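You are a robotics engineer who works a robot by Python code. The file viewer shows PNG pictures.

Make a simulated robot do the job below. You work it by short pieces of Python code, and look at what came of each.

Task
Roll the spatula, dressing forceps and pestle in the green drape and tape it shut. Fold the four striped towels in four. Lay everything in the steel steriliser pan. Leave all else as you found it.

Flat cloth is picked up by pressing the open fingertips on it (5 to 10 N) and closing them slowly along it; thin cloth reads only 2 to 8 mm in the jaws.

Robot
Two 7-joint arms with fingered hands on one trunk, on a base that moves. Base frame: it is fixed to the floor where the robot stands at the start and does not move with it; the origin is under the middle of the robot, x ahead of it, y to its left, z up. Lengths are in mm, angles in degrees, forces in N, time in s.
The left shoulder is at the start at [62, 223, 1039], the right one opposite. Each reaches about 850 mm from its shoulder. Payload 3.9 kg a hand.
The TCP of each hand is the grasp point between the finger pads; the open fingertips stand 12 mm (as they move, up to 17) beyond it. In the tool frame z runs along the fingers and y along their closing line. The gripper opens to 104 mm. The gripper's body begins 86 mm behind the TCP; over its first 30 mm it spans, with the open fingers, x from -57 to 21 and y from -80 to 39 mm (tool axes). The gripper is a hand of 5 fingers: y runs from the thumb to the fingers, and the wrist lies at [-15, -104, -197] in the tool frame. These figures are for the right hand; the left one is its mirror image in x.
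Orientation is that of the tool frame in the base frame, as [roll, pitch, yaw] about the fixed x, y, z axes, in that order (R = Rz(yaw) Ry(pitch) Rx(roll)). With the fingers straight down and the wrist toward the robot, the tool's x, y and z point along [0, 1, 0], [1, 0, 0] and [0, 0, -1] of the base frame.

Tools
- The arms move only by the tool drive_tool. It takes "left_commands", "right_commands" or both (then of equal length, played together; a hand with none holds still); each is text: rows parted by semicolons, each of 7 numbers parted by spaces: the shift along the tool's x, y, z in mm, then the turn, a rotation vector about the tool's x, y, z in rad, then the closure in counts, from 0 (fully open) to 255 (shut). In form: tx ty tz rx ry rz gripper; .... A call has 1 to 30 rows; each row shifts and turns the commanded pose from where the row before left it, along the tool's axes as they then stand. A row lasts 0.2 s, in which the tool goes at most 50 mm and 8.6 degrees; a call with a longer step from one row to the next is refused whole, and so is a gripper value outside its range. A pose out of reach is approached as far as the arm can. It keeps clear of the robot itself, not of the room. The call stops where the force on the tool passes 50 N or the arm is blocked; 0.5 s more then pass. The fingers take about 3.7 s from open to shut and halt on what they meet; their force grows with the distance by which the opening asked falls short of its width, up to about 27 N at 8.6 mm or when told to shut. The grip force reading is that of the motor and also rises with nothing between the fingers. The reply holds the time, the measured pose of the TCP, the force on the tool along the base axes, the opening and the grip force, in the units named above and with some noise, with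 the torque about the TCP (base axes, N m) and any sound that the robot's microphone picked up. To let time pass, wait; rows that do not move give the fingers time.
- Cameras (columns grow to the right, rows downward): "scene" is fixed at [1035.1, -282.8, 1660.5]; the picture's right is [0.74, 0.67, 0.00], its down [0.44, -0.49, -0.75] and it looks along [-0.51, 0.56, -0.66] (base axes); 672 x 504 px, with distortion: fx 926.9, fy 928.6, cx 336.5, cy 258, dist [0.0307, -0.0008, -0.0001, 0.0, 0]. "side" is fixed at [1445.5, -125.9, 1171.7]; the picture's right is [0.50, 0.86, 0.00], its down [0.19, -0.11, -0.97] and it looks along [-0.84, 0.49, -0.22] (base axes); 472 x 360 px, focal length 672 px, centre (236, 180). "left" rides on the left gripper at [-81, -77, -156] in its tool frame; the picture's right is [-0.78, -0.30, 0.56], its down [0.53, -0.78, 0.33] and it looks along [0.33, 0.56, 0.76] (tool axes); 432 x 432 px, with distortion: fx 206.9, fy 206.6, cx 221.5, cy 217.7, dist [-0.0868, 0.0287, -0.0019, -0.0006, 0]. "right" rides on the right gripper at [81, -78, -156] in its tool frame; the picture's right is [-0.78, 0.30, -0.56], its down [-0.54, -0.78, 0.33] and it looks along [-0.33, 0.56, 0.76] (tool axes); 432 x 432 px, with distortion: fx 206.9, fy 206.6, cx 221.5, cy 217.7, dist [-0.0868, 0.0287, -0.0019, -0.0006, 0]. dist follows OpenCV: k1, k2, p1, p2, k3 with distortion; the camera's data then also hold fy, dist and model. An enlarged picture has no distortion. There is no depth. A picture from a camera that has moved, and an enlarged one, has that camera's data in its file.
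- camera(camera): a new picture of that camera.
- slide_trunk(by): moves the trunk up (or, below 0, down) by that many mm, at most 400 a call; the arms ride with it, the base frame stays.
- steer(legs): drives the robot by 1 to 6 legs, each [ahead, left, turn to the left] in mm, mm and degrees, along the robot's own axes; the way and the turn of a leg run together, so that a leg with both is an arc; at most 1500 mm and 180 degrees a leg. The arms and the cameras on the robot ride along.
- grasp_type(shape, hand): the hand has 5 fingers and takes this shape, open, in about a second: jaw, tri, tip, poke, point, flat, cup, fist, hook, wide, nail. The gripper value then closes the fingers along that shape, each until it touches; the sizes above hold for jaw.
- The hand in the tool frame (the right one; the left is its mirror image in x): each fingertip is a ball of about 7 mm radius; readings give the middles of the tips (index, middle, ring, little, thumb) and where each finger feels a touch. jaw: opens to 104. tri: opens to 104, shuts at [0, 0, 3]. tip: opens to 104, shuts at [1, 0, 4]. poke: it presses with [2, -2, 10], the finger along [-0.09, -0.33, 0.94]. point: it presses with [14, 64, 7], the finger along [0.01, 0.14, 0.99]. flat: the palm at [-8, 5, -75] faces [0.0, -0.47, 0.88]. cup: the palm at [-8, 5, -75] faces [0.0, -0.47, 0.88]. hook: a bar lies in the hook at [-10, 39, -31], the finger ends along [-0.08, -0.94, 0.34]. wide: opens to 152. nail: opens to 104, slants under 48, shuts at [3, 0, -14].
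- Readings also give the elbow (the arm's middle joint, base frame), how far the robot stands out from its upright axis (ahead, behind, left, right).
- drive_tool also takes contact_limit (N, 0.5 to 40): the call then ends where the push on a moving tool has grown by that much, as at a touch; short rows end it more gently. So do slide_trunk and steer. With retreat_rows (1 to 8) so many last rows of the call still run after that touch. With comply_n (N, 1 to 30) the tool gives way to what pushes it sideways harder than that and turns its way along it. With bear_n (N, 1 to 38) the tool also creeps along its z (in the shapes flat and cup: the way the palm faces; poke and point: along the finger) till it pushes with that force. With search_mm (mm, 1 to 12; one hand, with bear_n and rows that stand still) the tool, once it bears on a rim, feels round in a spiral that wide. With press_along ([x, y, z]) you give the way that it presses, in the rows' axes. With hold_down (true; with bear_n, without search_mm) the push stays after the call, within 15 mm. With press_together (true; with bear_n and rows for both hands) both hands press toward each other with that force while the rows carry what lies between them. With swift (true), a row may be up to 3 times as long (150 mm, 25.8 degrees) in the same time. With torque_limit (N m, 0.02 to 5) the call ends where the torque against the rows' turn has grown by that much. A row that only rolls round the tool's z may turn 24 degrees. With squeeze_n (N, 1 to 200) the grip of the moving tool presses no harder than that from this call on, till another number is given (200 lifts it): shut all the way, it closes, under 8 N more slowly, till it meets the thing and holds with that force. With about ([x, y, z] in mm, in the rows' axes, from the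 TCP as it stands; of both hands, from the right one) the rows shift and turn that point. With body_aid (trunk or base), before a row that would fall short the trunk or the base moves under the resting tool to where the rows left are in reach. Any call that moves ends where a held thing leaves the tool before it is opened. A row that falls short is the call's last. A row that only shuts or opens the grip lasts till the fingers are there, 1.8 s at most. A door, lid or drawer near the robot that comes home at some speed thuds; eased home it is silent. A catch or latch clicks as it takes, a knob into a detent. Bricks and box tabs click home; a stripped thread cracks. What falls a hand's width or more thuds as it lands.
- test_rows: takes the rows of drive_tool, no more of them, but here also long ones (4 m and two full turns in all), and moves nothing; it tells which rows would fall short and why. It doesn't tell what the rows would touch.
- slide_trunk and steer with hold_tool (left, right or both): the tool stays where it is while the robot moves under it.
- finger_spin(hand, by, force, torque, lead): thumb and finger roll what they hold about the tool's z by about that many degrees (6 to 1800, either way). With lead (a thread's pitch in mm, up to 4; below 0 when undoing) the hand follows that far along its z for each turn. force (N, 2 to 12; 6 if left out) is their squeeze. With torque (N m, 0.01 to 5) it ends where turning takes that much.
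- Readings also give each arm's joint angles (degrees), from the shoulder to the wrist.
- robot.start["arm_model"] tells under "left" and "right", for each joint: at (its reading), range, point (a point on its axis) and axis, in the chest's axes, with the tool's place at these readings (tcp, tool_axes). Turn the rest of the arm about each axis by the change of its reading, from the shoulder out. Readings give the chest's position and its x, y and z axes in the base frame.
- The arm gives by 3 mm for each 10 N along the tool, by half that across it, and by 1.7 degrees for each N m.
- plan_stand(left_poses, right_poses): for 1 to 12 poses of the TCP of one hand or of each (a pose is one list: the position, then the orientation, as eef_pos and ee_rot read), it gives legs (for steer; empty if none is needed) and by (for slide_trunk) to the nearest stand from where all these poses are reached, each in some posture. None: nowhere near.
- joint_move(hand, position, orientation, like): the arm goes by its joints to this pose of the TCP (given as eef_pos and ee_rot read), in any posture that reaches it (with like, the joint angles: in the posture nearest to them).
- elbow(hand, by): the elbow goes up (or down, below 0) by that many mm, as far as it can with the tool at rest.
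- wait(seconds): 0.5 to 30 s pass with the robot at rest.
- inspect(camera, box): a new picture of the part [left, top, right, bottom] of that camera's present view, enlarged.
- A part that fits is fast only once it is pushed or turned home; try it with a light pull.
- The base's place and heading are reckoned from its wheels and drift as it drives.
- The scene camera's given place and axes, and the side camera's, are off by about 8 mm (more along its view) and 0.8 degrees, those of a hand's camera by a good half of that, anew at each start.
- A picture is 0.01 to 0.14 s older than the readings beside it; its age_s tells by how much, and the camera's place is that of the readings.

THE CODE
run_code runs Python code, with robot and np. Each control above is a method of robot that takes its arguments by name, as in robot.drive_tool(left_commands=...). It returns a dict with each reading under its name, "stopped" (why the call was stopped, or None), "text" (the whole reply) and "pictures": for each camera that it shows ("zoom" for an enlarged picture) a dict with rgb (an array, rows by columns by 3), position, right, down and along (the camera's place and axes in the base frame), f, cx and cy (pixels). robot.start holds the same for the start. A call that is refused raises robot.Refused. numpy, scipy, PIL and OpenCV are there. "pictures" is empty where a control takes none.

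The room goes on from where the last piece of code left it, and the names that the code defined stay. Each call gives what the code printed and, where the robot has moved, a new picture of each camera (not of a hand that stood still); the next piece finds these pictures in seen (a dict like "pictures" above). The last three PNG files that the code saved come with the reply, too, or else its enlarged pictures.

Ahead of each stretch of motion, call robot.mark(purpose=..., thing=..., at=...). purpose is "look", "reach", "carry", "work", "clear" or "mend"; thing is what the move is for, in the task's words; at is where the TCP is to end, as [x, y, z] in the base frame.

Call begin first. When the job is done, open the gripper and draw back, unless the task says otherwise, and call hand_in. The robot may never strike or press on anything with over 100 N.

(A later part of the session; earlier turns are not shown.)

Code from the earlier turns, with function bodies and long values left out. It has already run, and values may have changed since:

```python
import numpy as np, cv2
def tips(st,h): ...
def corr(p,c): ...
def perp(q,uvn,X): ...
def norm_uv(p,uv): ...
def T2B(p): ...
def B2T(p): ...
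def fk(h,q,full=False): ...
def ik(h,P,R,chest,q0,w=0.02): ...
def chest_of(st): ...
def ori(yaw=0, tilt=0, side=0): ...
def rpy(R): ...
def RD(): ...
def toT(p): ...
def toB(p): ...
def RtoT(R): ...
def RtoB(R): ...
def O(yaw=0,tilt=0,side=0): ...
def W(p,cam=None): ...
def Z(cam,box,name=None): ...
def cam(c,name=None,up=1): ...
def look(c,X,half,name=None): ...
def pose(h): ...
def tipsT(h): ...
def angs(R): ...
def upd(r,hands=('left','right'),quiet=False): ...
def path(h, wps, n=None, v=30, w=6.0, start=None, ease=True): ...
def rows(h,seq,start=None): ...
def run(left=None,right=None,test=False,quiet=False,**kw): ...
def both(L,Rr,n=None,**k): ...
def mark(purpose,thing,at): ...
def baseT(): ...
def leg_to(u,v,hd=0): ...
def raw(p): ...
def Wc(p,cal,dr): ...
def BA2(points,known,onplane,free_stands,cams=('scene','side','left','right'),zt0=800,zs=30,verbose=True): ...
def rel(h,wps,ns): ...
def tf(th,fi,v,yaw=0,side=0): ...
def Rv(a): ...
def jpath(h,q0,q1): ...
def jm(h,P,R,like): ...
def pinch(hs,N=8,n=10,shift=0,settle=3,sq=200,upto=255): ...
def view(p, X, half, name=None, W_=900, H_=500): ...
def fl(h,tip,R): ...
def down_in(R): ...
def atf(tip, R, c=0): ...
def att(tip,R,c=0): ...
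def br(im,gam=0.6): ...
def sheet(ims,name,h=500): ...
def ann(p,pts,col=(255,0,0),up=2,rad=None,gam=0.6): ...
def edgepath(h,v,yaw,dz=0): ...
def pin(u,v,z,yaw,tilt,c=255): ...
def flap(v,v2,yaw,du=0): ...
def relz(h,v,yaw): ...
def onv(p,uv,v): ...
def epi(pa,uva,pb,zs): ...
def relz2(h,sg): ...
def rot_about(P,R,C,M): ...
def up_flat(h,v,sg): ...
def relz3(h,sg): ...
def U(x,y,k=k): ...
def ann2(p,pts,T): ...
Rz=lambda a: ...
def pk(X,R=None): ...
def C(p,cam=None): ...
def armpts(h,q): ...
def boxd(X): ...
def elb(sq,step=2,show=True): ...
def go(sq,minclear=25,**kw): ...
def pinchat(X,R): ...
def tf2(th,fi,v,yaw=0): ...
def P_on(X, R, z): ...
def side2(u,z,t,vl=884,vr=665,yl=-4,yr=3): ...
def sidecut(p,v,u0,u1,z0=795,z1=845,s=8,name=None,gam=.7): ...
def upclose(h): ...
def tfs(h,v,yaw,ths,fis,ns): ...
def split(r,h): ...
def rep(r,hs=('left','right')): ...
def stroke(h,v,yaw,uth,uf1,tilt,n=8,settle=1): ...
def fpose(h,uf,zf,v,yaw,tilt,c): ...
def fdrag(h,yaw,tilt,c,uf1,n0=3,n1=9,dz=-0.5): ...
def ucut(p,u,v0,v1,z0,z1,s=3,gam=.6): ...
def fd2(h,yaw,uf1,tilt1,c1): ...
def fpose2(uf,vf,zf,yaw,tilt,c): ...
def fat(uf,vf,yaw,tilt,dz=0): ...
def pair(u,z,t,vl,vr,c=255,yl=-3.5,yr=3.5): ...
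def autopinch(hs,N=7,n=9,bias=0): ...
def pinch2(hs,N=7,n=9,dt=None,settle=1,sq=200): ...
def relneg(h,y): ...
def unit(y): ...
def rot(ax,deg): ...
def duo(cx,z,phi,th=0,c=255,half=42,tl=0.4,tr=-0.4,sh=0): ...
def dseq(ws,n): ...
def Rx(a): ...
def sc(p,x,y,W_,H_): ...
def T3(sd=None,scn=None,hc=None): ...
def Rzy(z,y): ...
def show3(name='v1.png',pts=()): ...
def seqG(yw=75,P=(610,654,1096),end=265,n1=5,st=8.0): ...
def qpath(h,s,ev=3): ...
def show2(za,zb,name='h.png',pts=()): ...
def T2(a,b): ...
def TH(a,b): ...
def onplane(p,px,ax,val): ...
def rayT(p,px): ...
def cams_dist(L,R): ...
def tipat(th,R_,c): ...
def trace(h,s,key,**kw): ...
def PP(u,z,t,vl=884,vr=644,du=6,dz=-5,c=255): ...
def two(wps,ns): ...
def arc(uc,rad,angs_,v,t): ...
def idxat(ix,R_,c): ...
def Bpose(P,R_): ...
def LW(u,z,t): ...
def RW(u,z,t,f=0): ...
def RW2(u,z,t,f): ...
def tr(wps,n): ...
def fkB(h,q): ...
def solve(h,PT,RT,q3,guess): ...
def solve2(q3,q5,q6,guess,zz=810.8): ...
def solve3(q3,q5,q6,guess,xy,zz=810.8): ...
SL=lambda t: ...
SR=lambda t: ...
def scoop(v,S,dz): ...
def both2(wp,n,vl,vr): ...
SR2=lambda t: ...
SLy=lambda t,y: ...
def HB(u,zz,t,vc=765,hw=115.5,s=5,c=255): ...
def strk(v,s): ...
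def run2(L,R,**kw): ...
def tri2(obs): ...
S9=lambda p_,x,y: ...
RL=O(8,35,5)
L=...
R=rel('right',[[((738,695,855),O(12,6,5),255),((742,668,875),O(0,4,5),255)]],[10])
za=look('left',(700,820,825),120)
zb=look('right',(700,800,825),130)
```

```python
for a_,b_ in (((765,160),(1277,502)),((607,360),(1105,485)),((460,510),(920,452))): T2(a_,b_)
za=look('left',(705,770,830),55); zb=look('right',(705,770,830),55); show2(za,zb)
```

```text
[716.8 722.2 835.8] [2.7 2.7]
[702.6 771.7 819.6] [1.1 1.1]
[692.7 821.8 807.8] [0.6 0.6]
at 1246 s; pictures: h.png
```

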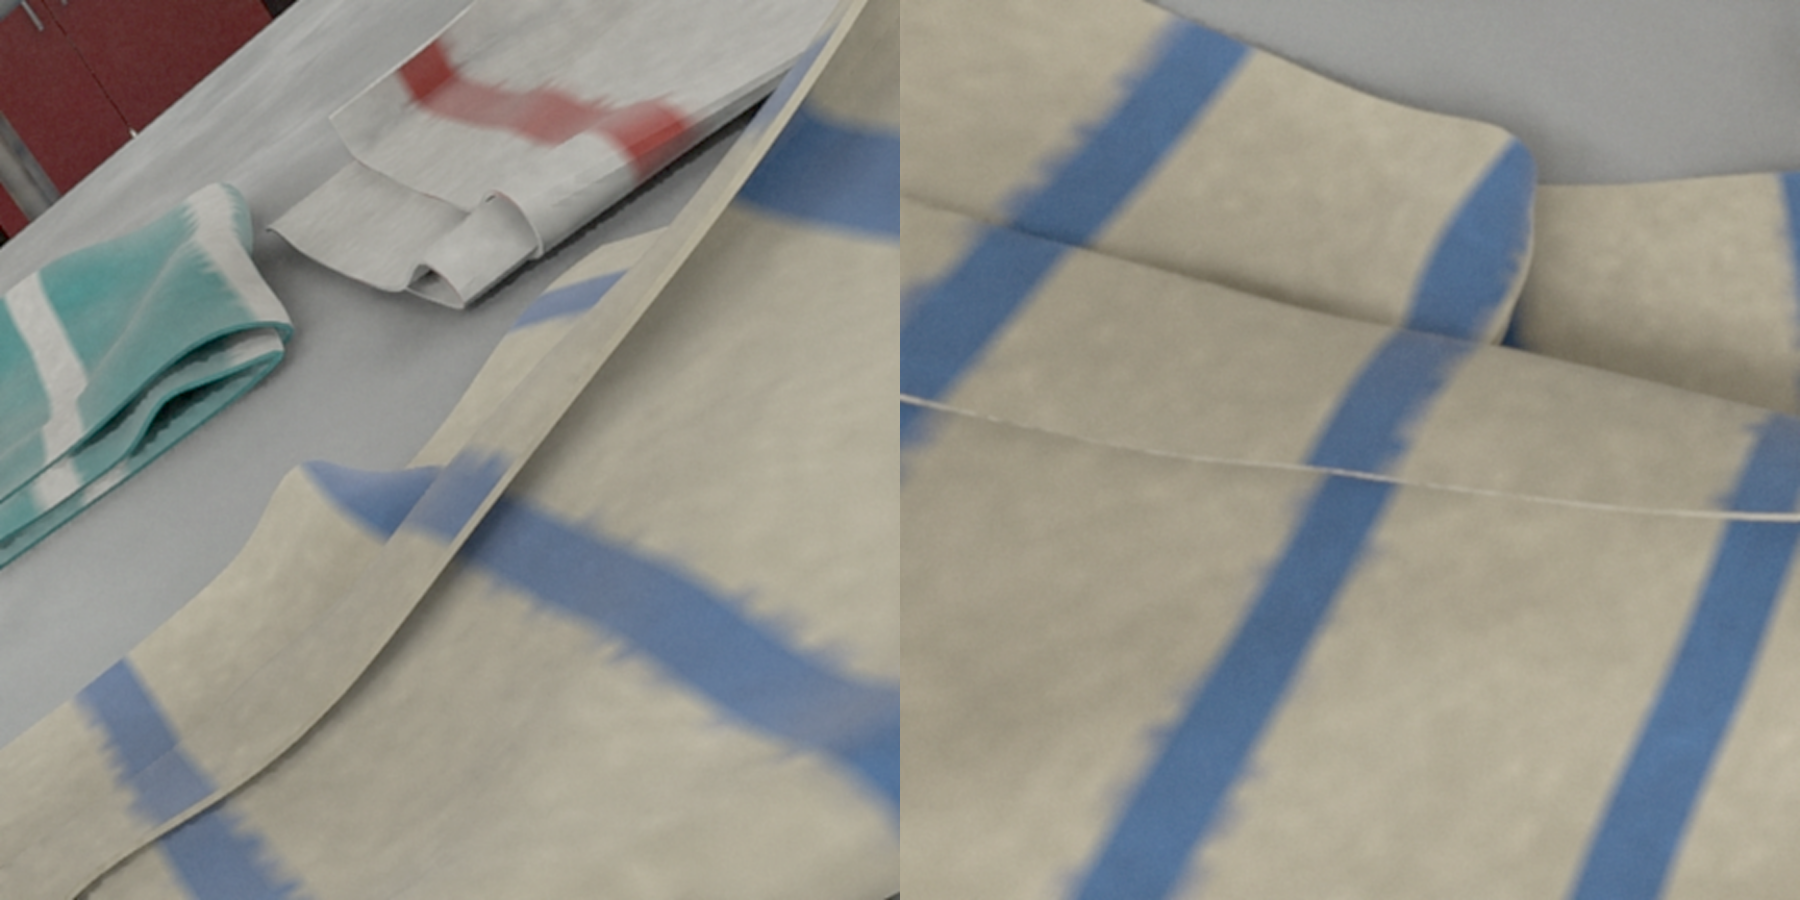

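```python
R=rel('right',[[((746,672,850),O(5,0,20),255),((750,677,832),O(10,-5,36),255)]],[11])
L=rel('left',[[((660,830,875),O(5,30,-20),165),((675,770,875),O(5,28,-36),165)]],[11])
print(cams_dist(L,R))
mark('mend','beige/blue striped towel',(750,677,832))
r=go({'left':L,'right':R},minclear=5)
z1=look('scene',(730,730,825),100,'a.png'); za=look('left',(730,730,822),70); zb=look('right',(730,730,822),70); show2(za,zb)
```

```text
183.0
left arm clearance 92 at row 10 [434. 957. 934.] | end elbow [ 303. 1100.  885.] q [ 27.  26. -43. 110.  -2. -42.  70.] ikerr 0.0
right arm clearance 132 at row 10 [417. 390. 988.] | end elbow [417. 390. 988.] q [ 57.  27. -55.  70.  72. -50.  29.] ikerr 0.0
t 1249.7 stopped: None
  left [676.3 769.3 874.7] ang [  5.   28.1 -35.7] F [ 0.5 -0.2  0.4] open 37.9 ff 0.1 q [42, 35, -64, 110, -10, -45, 96]
  right [749.7 676.3 832.3] ang [ 9.7 -4.8 36.2] F [0.6 0.3 1.7] open 0.0 ff 11.7 q [86, 31, -108, 71, 111, -23, 29]
   left joints allow a turn about the tool's z of [320.0, -130.0]
   right joints allow a turn about the tool's z of [100.0, -60.0]
   stops so far 1
at 1250 s; pictures: scene, right, left, side, a.png, h.png
```

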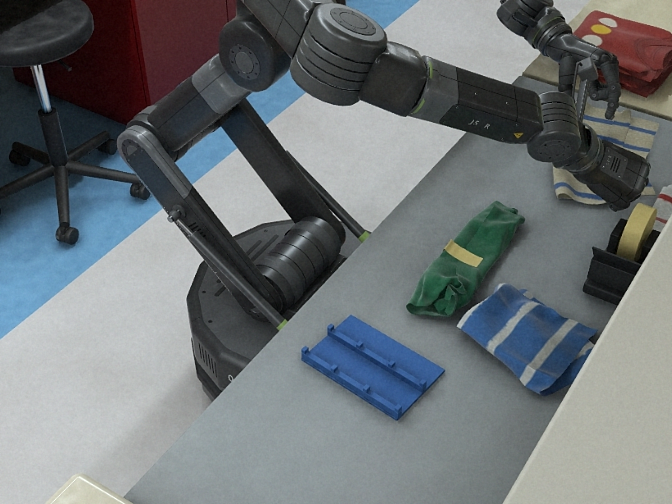

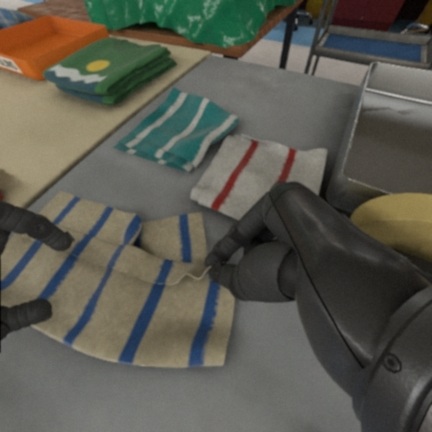

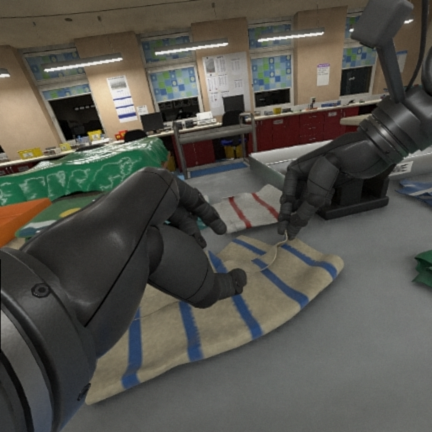

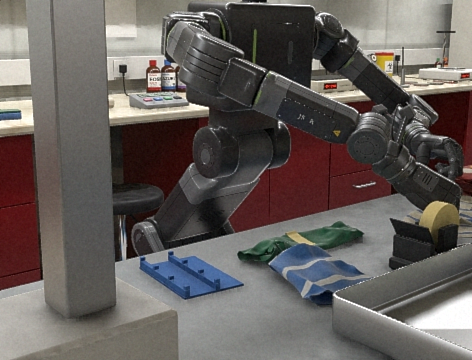

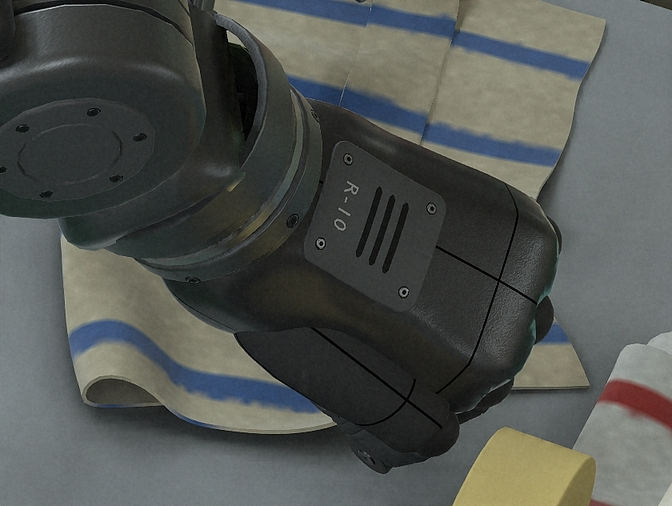

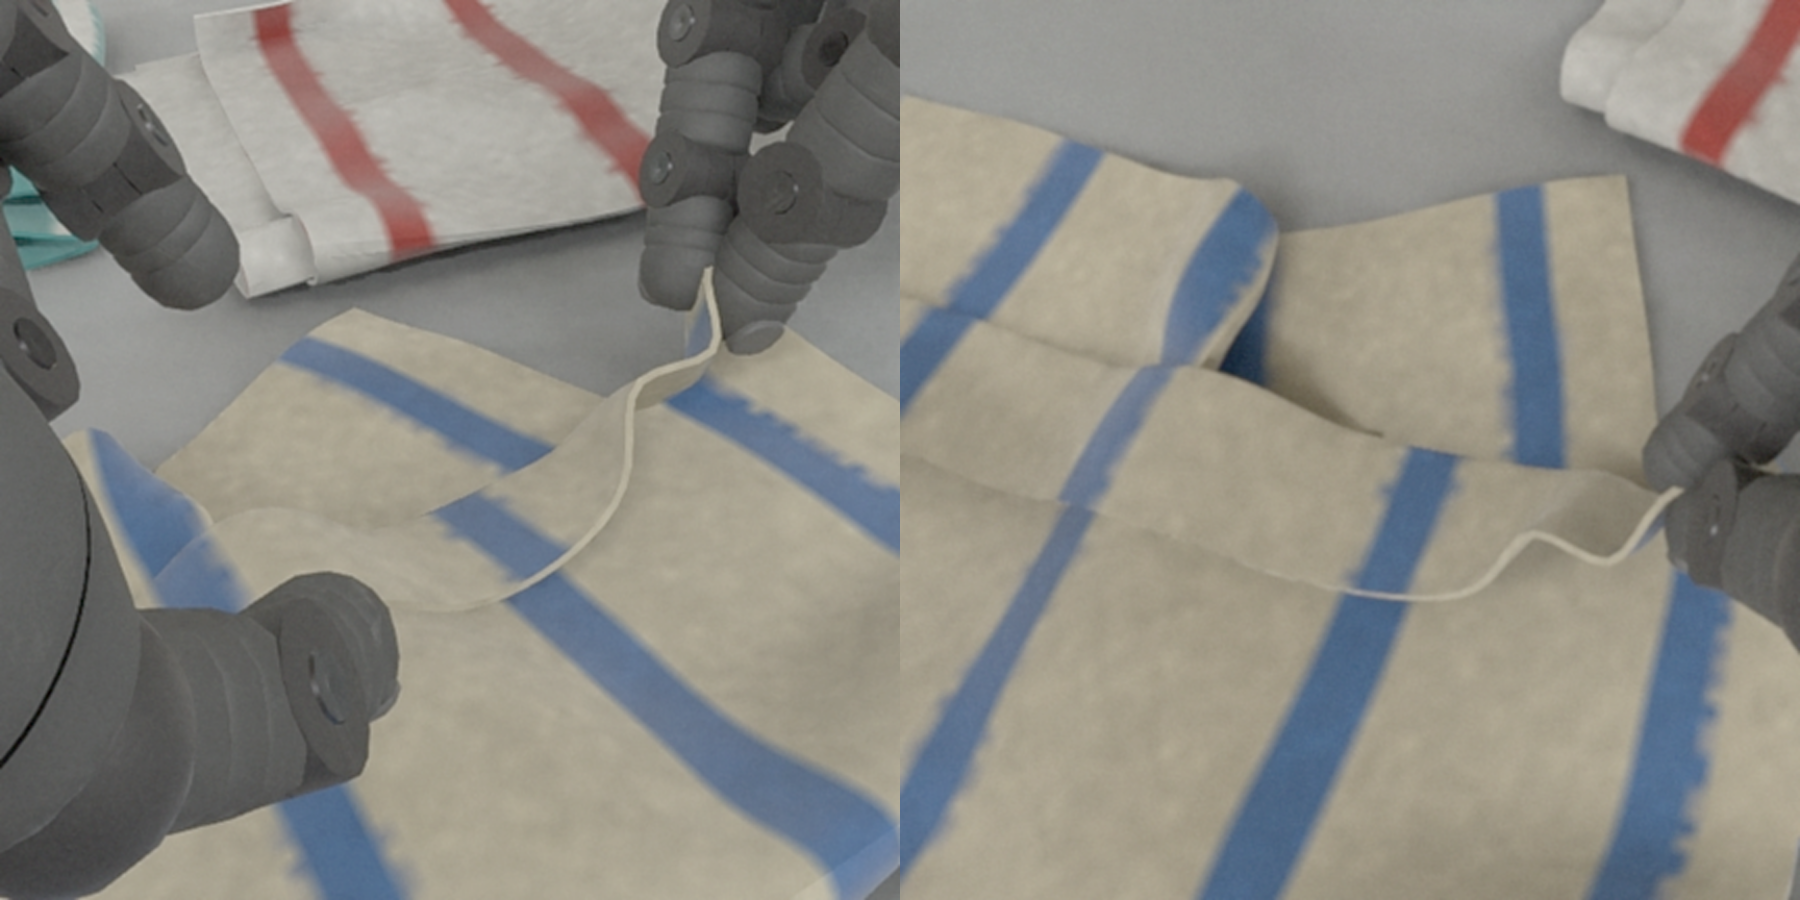

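```python
for a_,b_ in (((535,585),(1378,595)),((620,500),(1470,592)),((635,385),(1535,537)),((712,352),(1612,562)),((708,268),(1680,488)),((455,505),(1432,450)),((180,555),(1152,367))): T2(a_,b_)
print(np.round(tipsT('right')[[0,4]],1))
pl=cam('left'); print([np.round(onplane(pl,xy,2,807)) for xy in ((88,403),(130,385),(343,262))])
```

```text
[711.5 721.4 804. ] [0.9 0.9]
[717.8 704.8 811.5] [0.5 0.5]
[728.3 696.6 824.3] [1.1 1.1]
[729.6 683.1 826.6] [0.8 0.8]
[742.3 677.6 834. ] [0.8 0.8]
[736.4 727.2 802.8] [0.1 0.1]
[725.1 775.3 815.7] [0. 0.]
[[750.4 679.9 831.5]
 [744.6 672.2 827.5]]
[array([619., 897., 807.]), array([623., 867., 807.]), array([691., 632., 807.])]
at 1250 s; pictures: none, as the robot has not moved
```

```python
RL=O(10,16,0)
L=rel('left',[[tipat((690,725,850),O(8,22,-15),165),tipat((706,698,822),RL,170),tipat((716,695,812.5),RL,180)],[tipat((730,696,812),RL,222)]],[10,5])
print(cams_dist(L,[(*pose('right'),255)]*len(L)))
mark('mend','beige/blue striped towel',tuple(L[-1][0]))
r=go({'left':L},minclear=5)
if r: rep(r)
za=look('left',(730,710,818),45); zb=look('right',(730,710,818),50); show2(za,zb)
```

```text
87.0
left arm clearance 87 at row 4 [ 397. 1037.  928.] | end elbow [454. 958. 992.] q [ 63.   1. -78.  72.   5. -80.  82.] ikerr 0.0
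t 1253.8 stopped: None
  left [742.1 698.2 818.7] ang [10.3 15.8  0. ] F [ 0.5 -0.1  0.2] open 14.6 ff 0.1 q [59, 0, -73, 72, 2, -80, 79]
   left joints allow a turn about the tool's z of [130.0, -50.0]
   stops so far 1
left [[754.8, 698.9, 818.4], [723.9, 704.5, 862.6], [716.3, 719.1, 870.3], [728.7, 695.7, 811.9]] Nt,Nf [ 3.7 -3.5] [0.01, 0.05, 0.0] [0.5, 0.0, 0.2] c 222
right [[750.6, 679.2, 831.5], [757.8, 633.8, 874.5], [758.5, 617.0, 869.9], [744.8, 671.5, 827.5]] Nt,Nf [ 25.2 -23.7] [-0.22, 0.1, 0.04] [0.5, 0.5, 1.5] c 255
at 1254 s; pictures: scene, left, side, h.png
```

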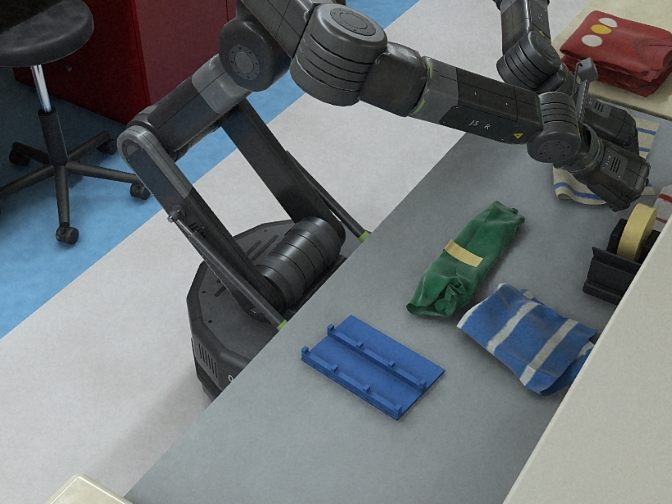

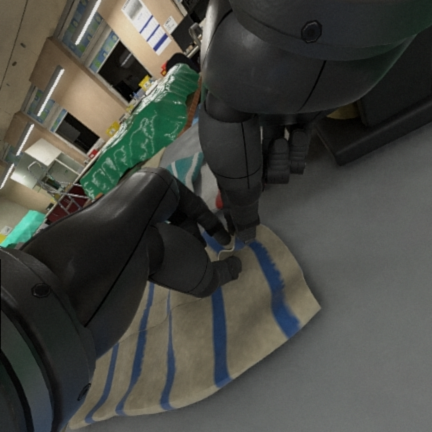

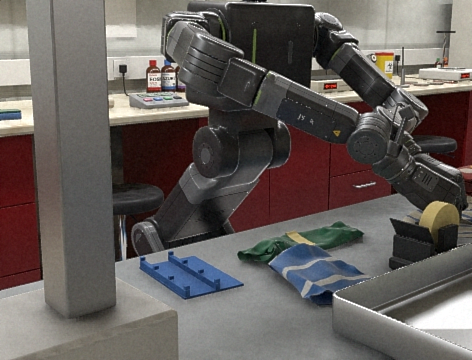

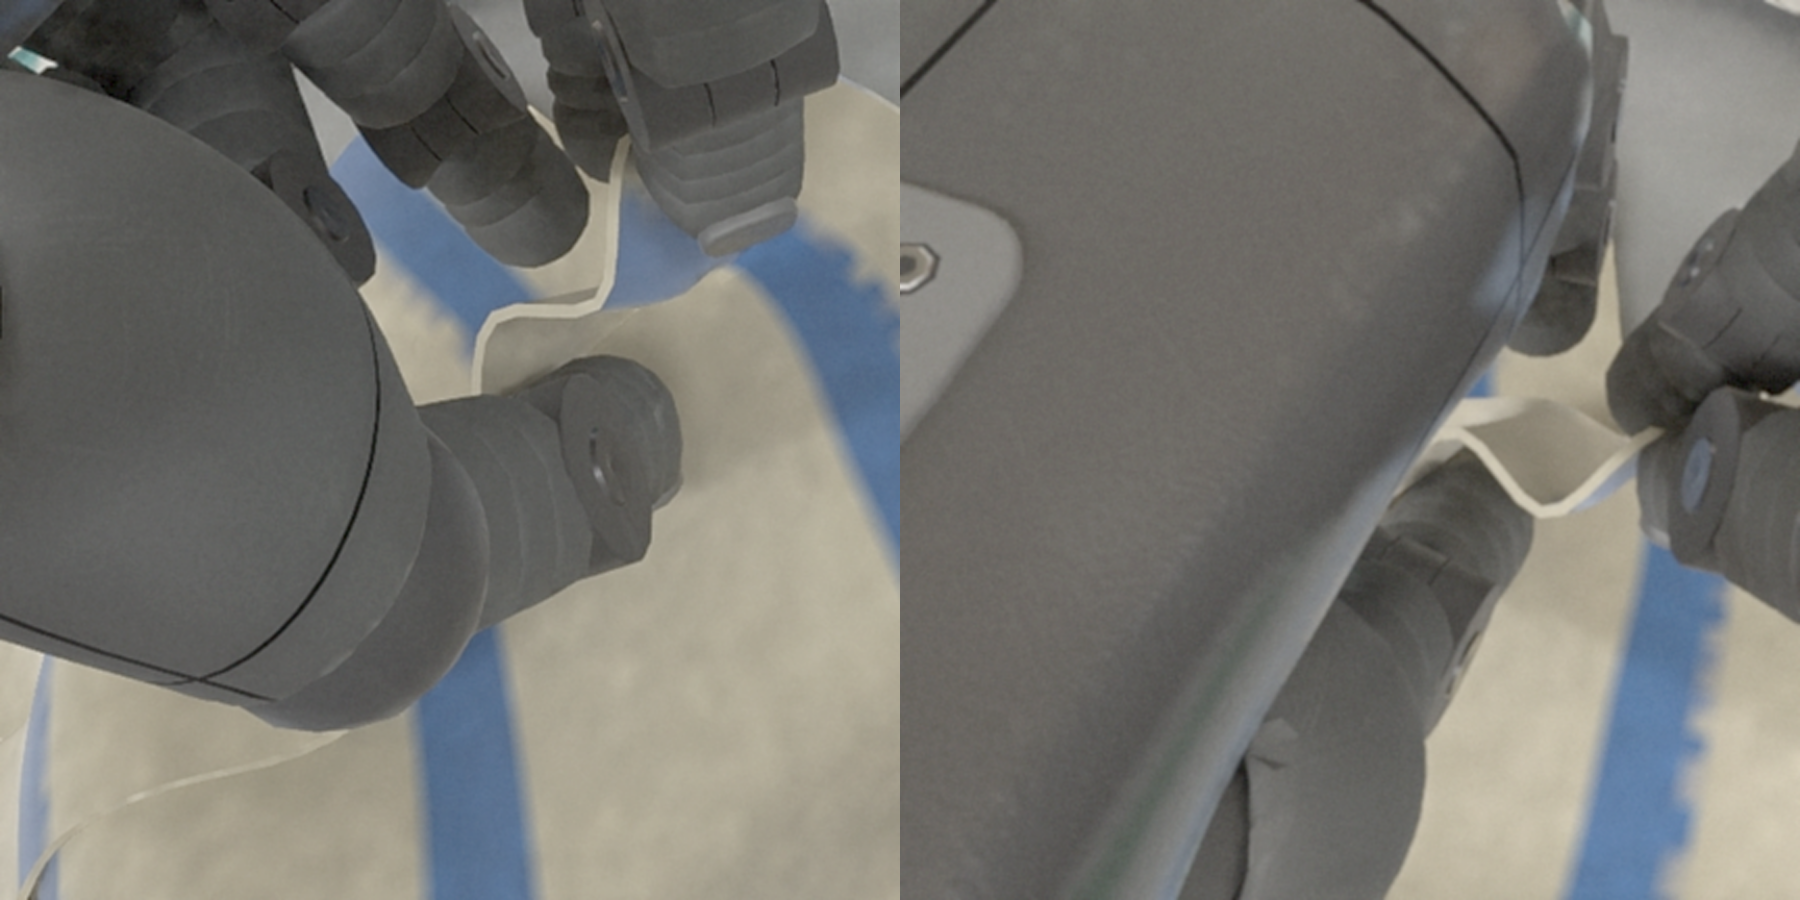

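```python
L=rel('left',[[tipat((729,710,812),RL,228),tipat((726,732,812.5),RL,228),tipat((720,760,817),RL,228)]],[12])
r=trace('left',L,None); rep(r)
za=look('left',(725,765,818),60); zb=look('right',(725,750,818),70); show2(za,zb); z1=look('scene',(720,780,825),110,'a.png')
```

```text
t 1256.5 stopped: None
  left [731.5 761.7 822.9] ang [ 9.8 15.8  0.1] F [ 0.7 -0.2  0.7] open 7.8 ff 0.0 q [58, 12, -72, 85, 4, -82, 78]
   left joints allow a turn about the tool's z of [150.0, -80.0]
   stops so far 1
left [[745.1, 764.6, 821.2], [713.4, 768.0, 866.8], [705.9, 782.7, 874.5], [719.1, 759.8, 816.4]] Nt,Nf [ 10.7 -10. ] [-0.02, 0.12, 0.01] [0.7, -0.1, 0.7] c 228
right [[750.5, 679.4, 831.5], [757.7, 634.0, 874.5], [758.4, 617.2, 869.9], [744.7, 671.7, 827.5]] Nt,Nf [ 26.6 -25.1] [-0.22, 0.11, 0.04] [0.5, 0.6, 1.5] c 255
at 1257 s; pictures: scene, left, side, h.png, a.png
```

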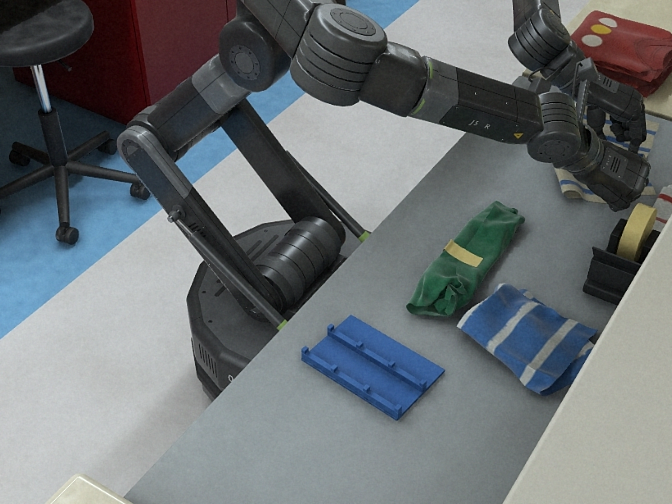

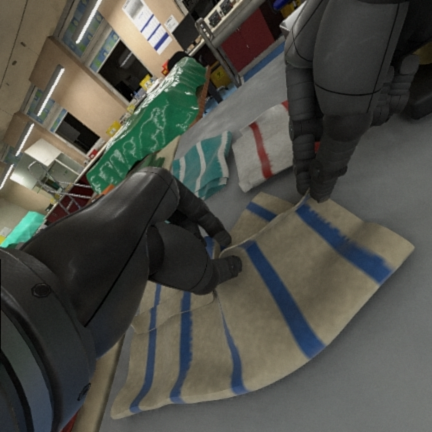

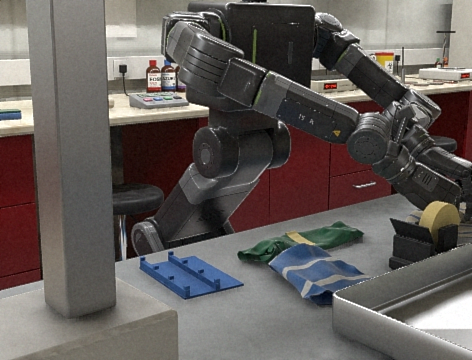

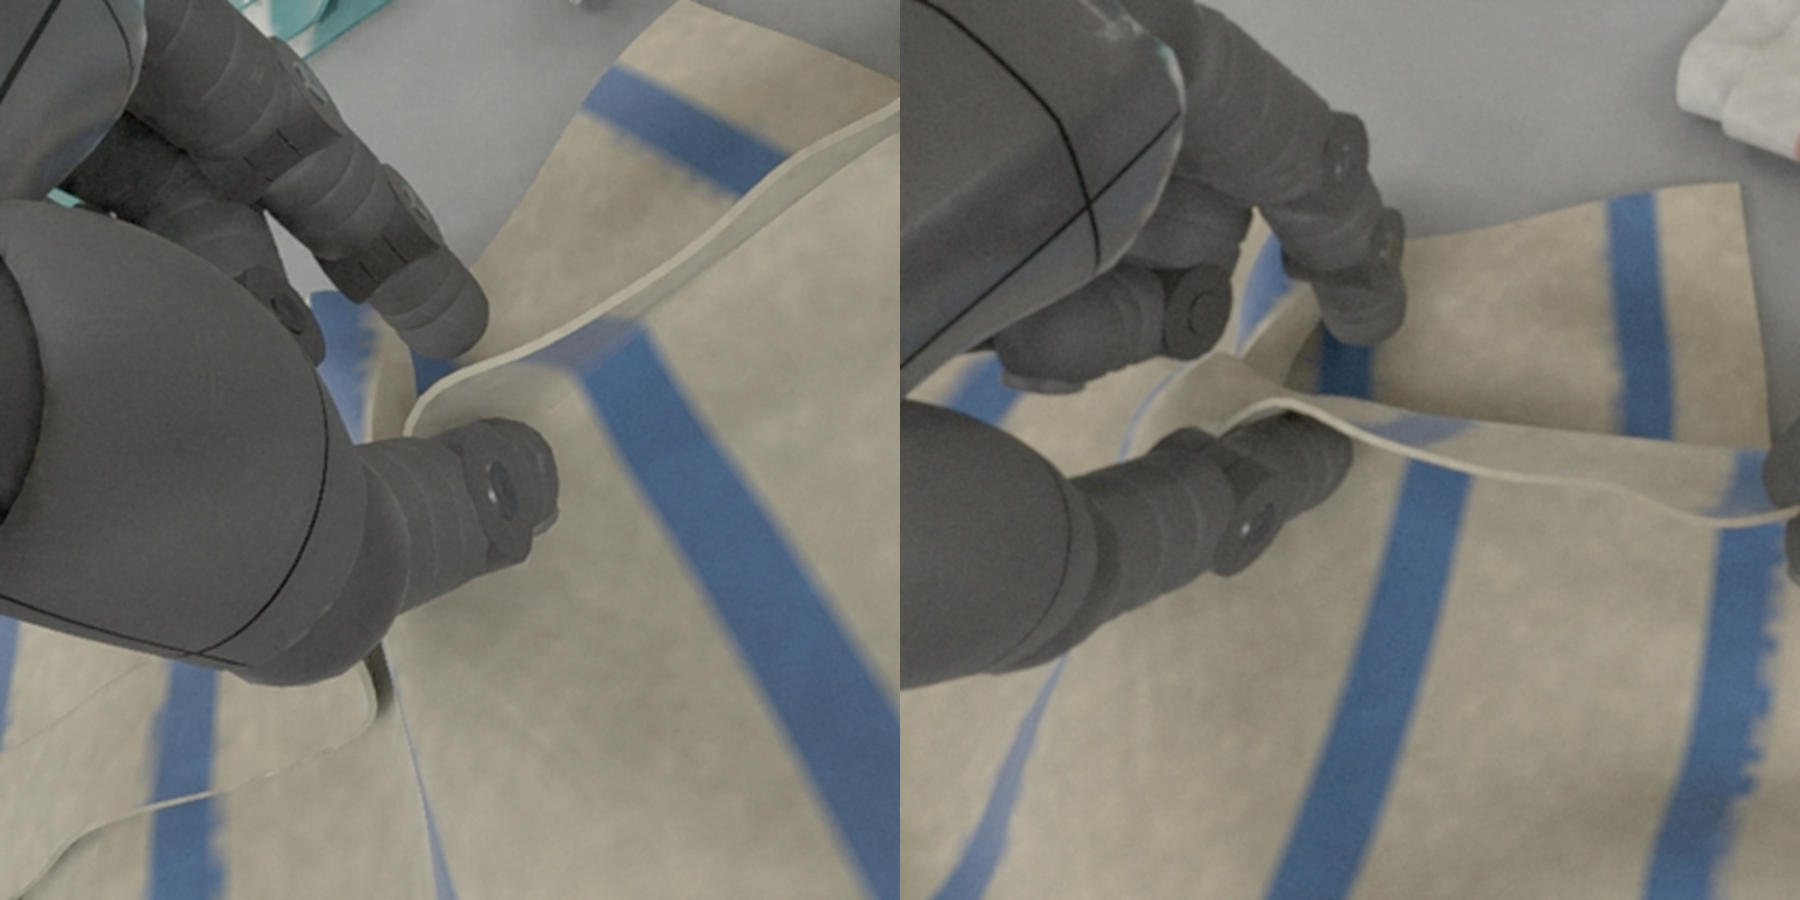

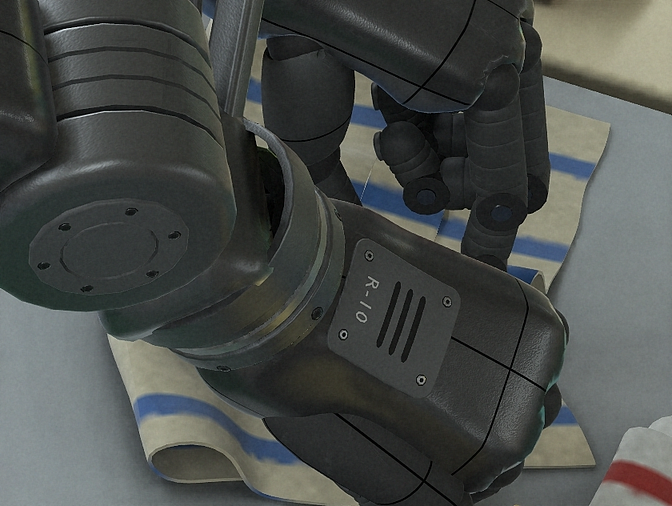

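```python
L=rel('left',[[tipat((715,788,818),RL,228),tipat((709,820,814),RL,228),tipat((703,850,813),O(10,16,3),228),tipat((698,878,813),O(10,16,6),228)]],[18])
r=trace('left',L,None); rep(r)
za=look('left',(700,880,818),60); zb=look('right',(705,860,818),90); show2(za,zb); z1=look('scene',(700,890,820),70,'a.png')
```

```text
t 1260.7 stopped: None
  left [708.5 880.4 819.2] ang [10.  16.4  5.8] F [ 0.4 -0.1  0.6] open 8.5 ff 0.1 q [55, 29, -72, 99, 4, -83, 75]
   left joints allow a turn about the tool's z of [220.0, -60.0]
   stops so far 1
left [[722.0, 883.9, 817.7], [690.5, 881.9, 863.6], [682.6, 895.5, 872.7], [697.0, 878.2, 812.8]] Nt,Nf [ 8.5 -7.9] [0.0, 0.09, 0.01] [0.4, 0.0, 0.6] c 228
right [[750.5, 679.9, 831.5], [757.7, 634.5, 874.5], [758.4, 617.7, 869.9], [744.7, 672.2, 827.5]] Nt,Nf [ 27.5 -25.9] [-0.21, 0.12, 0.07] [0.7, 0.3, 1.6] c 255
at 1261 s; pictures: scene, left, side, h.png, a.png
```

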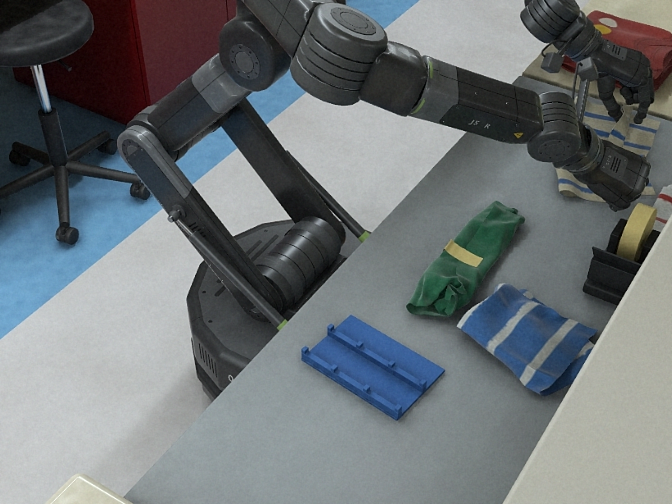

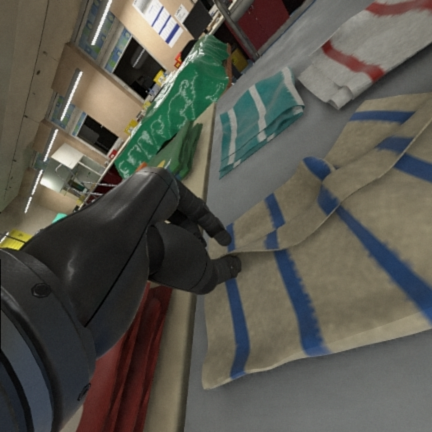

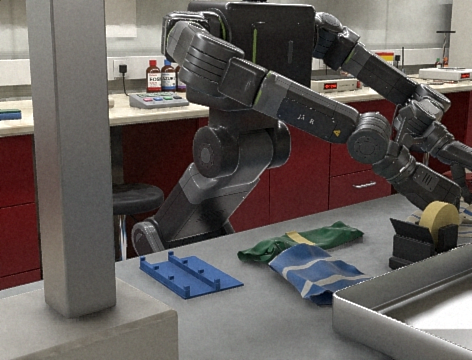

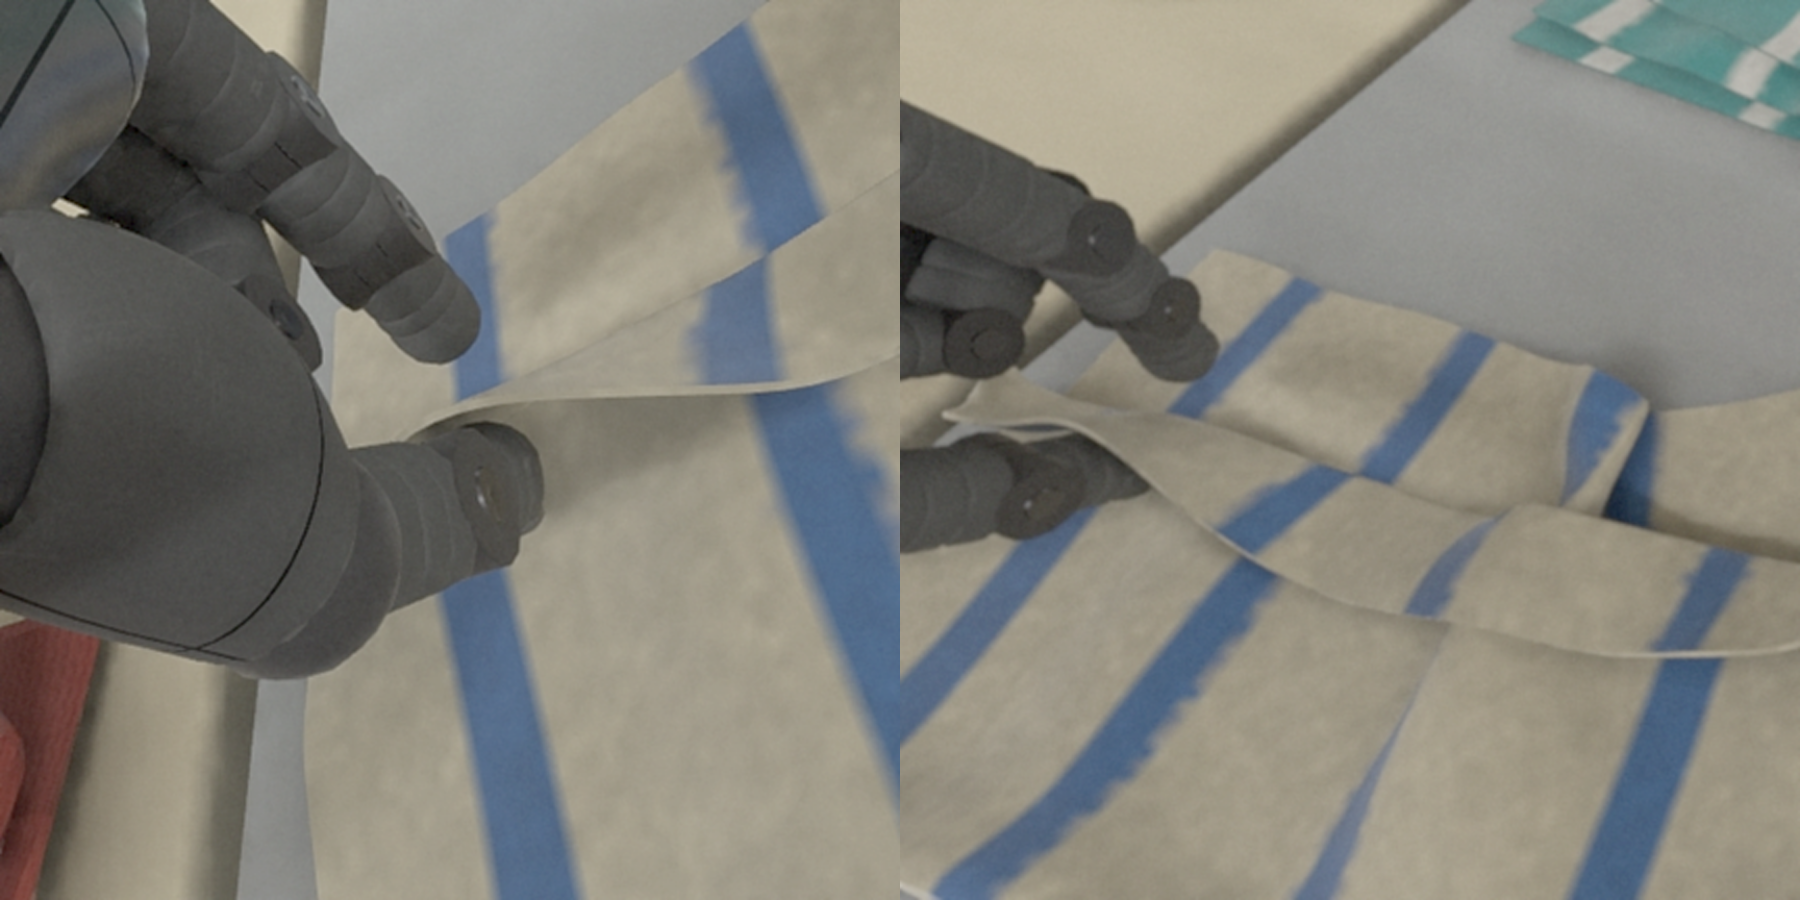

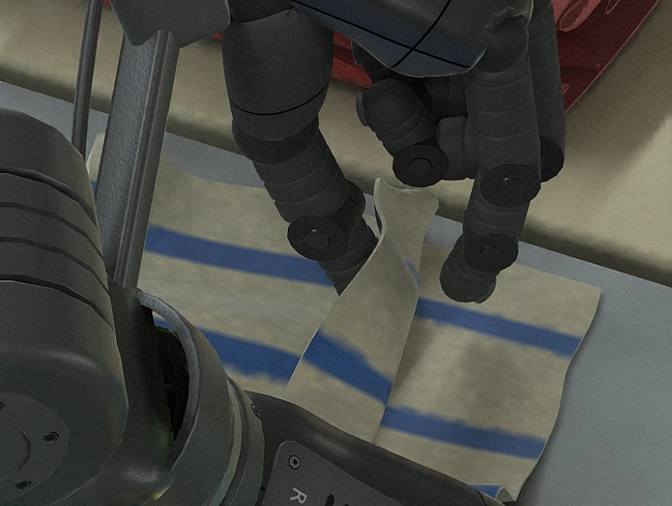

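```python
print(tri2([(z1,(376,180)),S9(zb,45,413)]),tri2([(z1,(437,200)),S9(zb,105,372)]))
RL=O(10,22,6)
L=rel('left',[[tipat((698,897,813),O(10,18,6),228)],tipat((698,897,813),RL,255),tipat((698,897,813),RL,255)],[5,3,3])
r=run(left=L,squeeze_n=12)
L=rel('left',[[((700,897,850),O(5,12,0),255)]],[6]); R=rel('right',[[((735,672,850),O(5,0,22),255)]],[6])
mark('mend','beige/blue striped towel',(700,897,850))
r=run(left=L,right=R); rep(r)
za=look('left',(705,870,840),70); zb=look('right',(710,800,835),130); show2(za,zb); z1=look('scene',(700,800,830),170,'a.png')
```

```text
(array([688.5, 856. , 859.3]), [1.1, 1.1]) (array([699.1, 883.2, 840.9]), [0.0, 0.0])
t 1263.4 stopped: None
  left [703.3 897.8 818.3] ang [10.1 21.6  5.7] F [ 0.7 -0.2  0.4] open 0.0 ff 12.1 q [53, 32, -73, 102, -2, -82, 78]
   left_mean force [0.76, -0.18, 0.88]
   right_mean force [0.53, 0.4, 1.5]
   left joints allow a turn about the tool's z of [240.0, -100.0]
   stops so far 1
t 1265.4 stopped: None
  left [700.2 897.  850.3] ang [ 5.1 12.2  0.1] F [ 0.4 -0.4  0.4] open 0.0 ff 12.9 q [58, 37, -68, 105, 17, -76, 70]
  right [734.7 672.2 849.9] ang [ 5.4 -0.4 22.2] F [0.5 0.4 0.8] open 0.0 ff 11.9 q [101, 29, -126, 86, 65, -22, 83]
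   left joints allow a turn about the tool's z of [220.0, -60.0]
   right joints allow a turn about the tool's z of [110.0, -90.0]
   stops so far 1
left [[706.9, 896.4, 846.6], [685.2, 903.1, 907.3], [679.5, 920.6, 913.6], [692.5, 896.4, 843.1]] Nt,Nf [ 16.9 -16.5] [0.04, 0.08, 0.03] [0.5, -0.3, 0.4] c 255
right [[735.7, 675.4, 848.4], [735.2, 641.0, 901.1], [735.1, 623.6, 900.5], [729.8, 667.3, 845.6]] Nt,Nf [ 22.2 -21.4] [-0.11, 0.08, 0.01] [0.4, 0.5, 0.8] c 255
at 1267 s; pictures: scene, right, left, side, h.png, a.png
```

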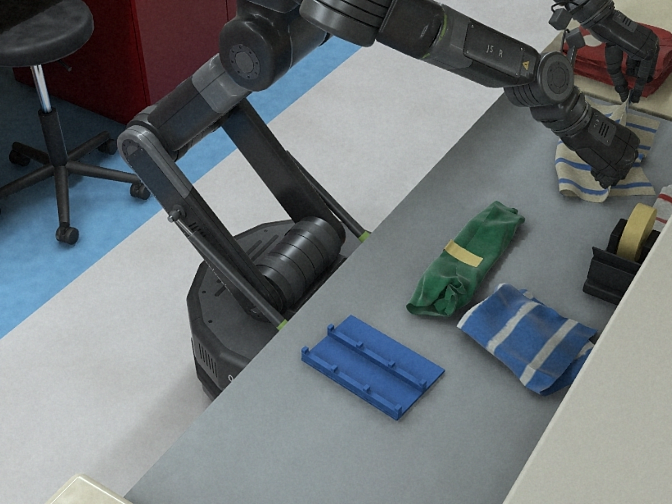

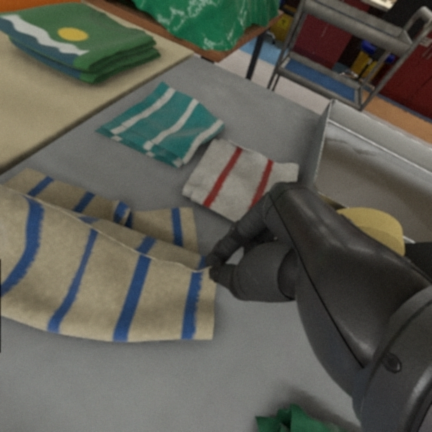

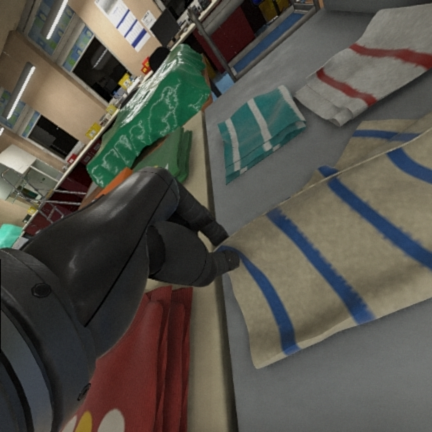

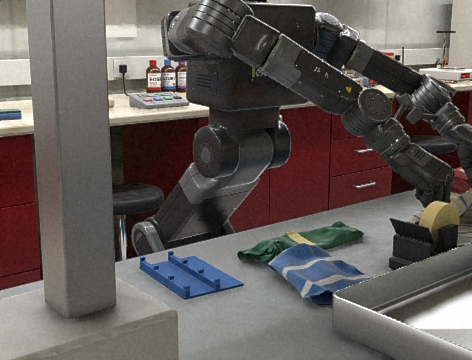

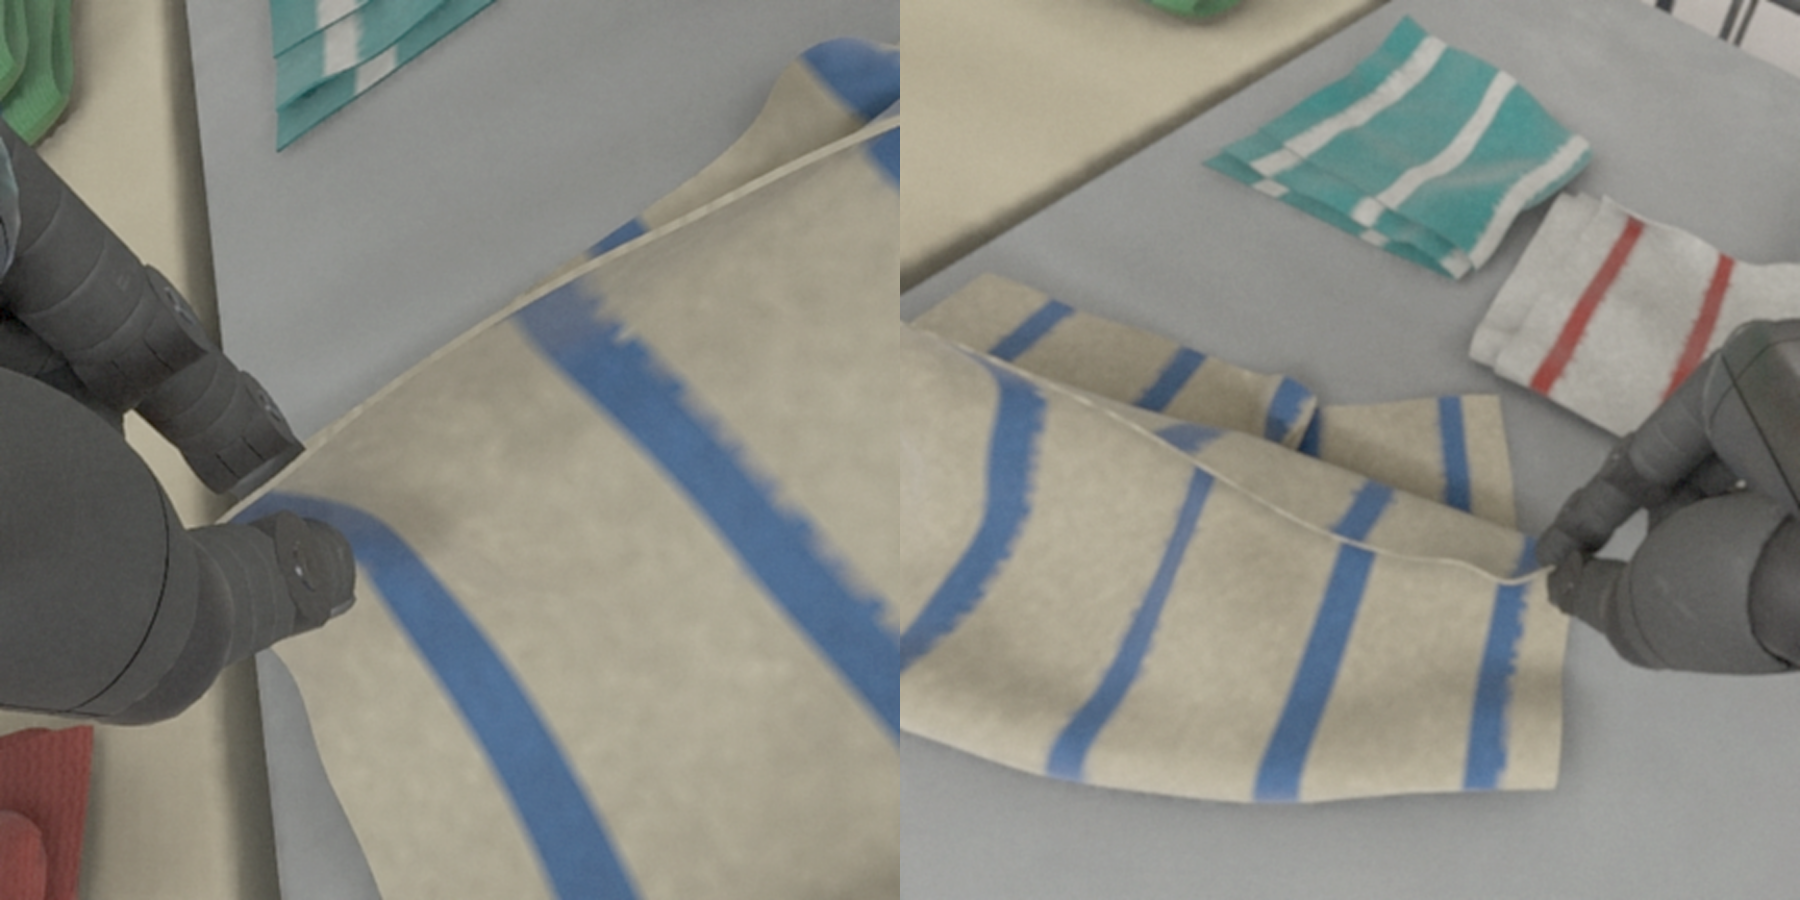

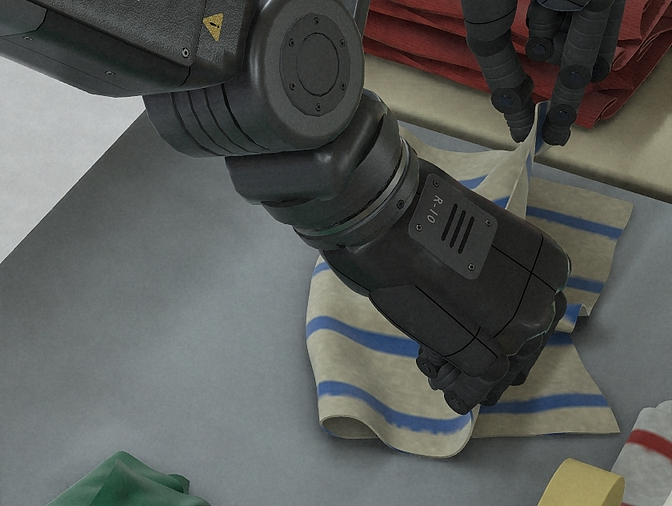

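```python
def HC(u,zz,t,vc=765,hw=116,s=5,c=255,dz=8,du=0): return ((u,vc+hw,zz),O(0,t,-s),c),((u+du,vc-hw,zz+dz),O(0,t,s),c)
sq=two([[HC(690,900,-8,778,s=7,du=12),HC(668,990,-28,768),HC(655,1095,-40,763)]],[18])
print(cams_dist(sq['left'],sq['right']))
mark('mend','beige/blue striped towel',(655,647,1103))
r=go(sq,minclear=20)
z2=look('side',(650,760,980),190,'b.png'); za=look('left',(650,790,1060),130); zb=look('right',(650,740,1060),130); show2(za,zb)
```

```text
98.0
left arm clearance 167 at row 0 [ 400. 1159. 1018.] | end elbow [ 457. 1085. 1263.] q [114.  24. -99.  64. 112. -98.  43.] ikerr 0.0
right arm clearance 168 at row 0 [ 425.  363. 1027.] | end elbow [ 464.  433. 1267.] q [114.  19. -98.  61. 113. -98.  45.] ikerr 0.0
t 1272.7 stopped: None
  left [ 654.4  878.  1094.7] ang [ -0.1 -40.   -5. ] F [ 0.5 -0.4  0.1] open 0.0 ff 12.1 q [104, 24, -79, 64, 97, -108, 46]
  right [ 654.   648.3 1103. ] ang [ -0.2 -40.    5. ] F [ 0.5 -0.6  0.5] open 0.0 ff 12.1 q [120, 19, -110, 62, 122, -93, 43]
   left joints allow a turn about the tool's z of [90.0, -60.0]
   right joints allow a turn about the tool's z of [60.0, -90.0]
   stops so far 1
at 1274 s; pictures: scene, right, left, side, b.png, h.png
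```

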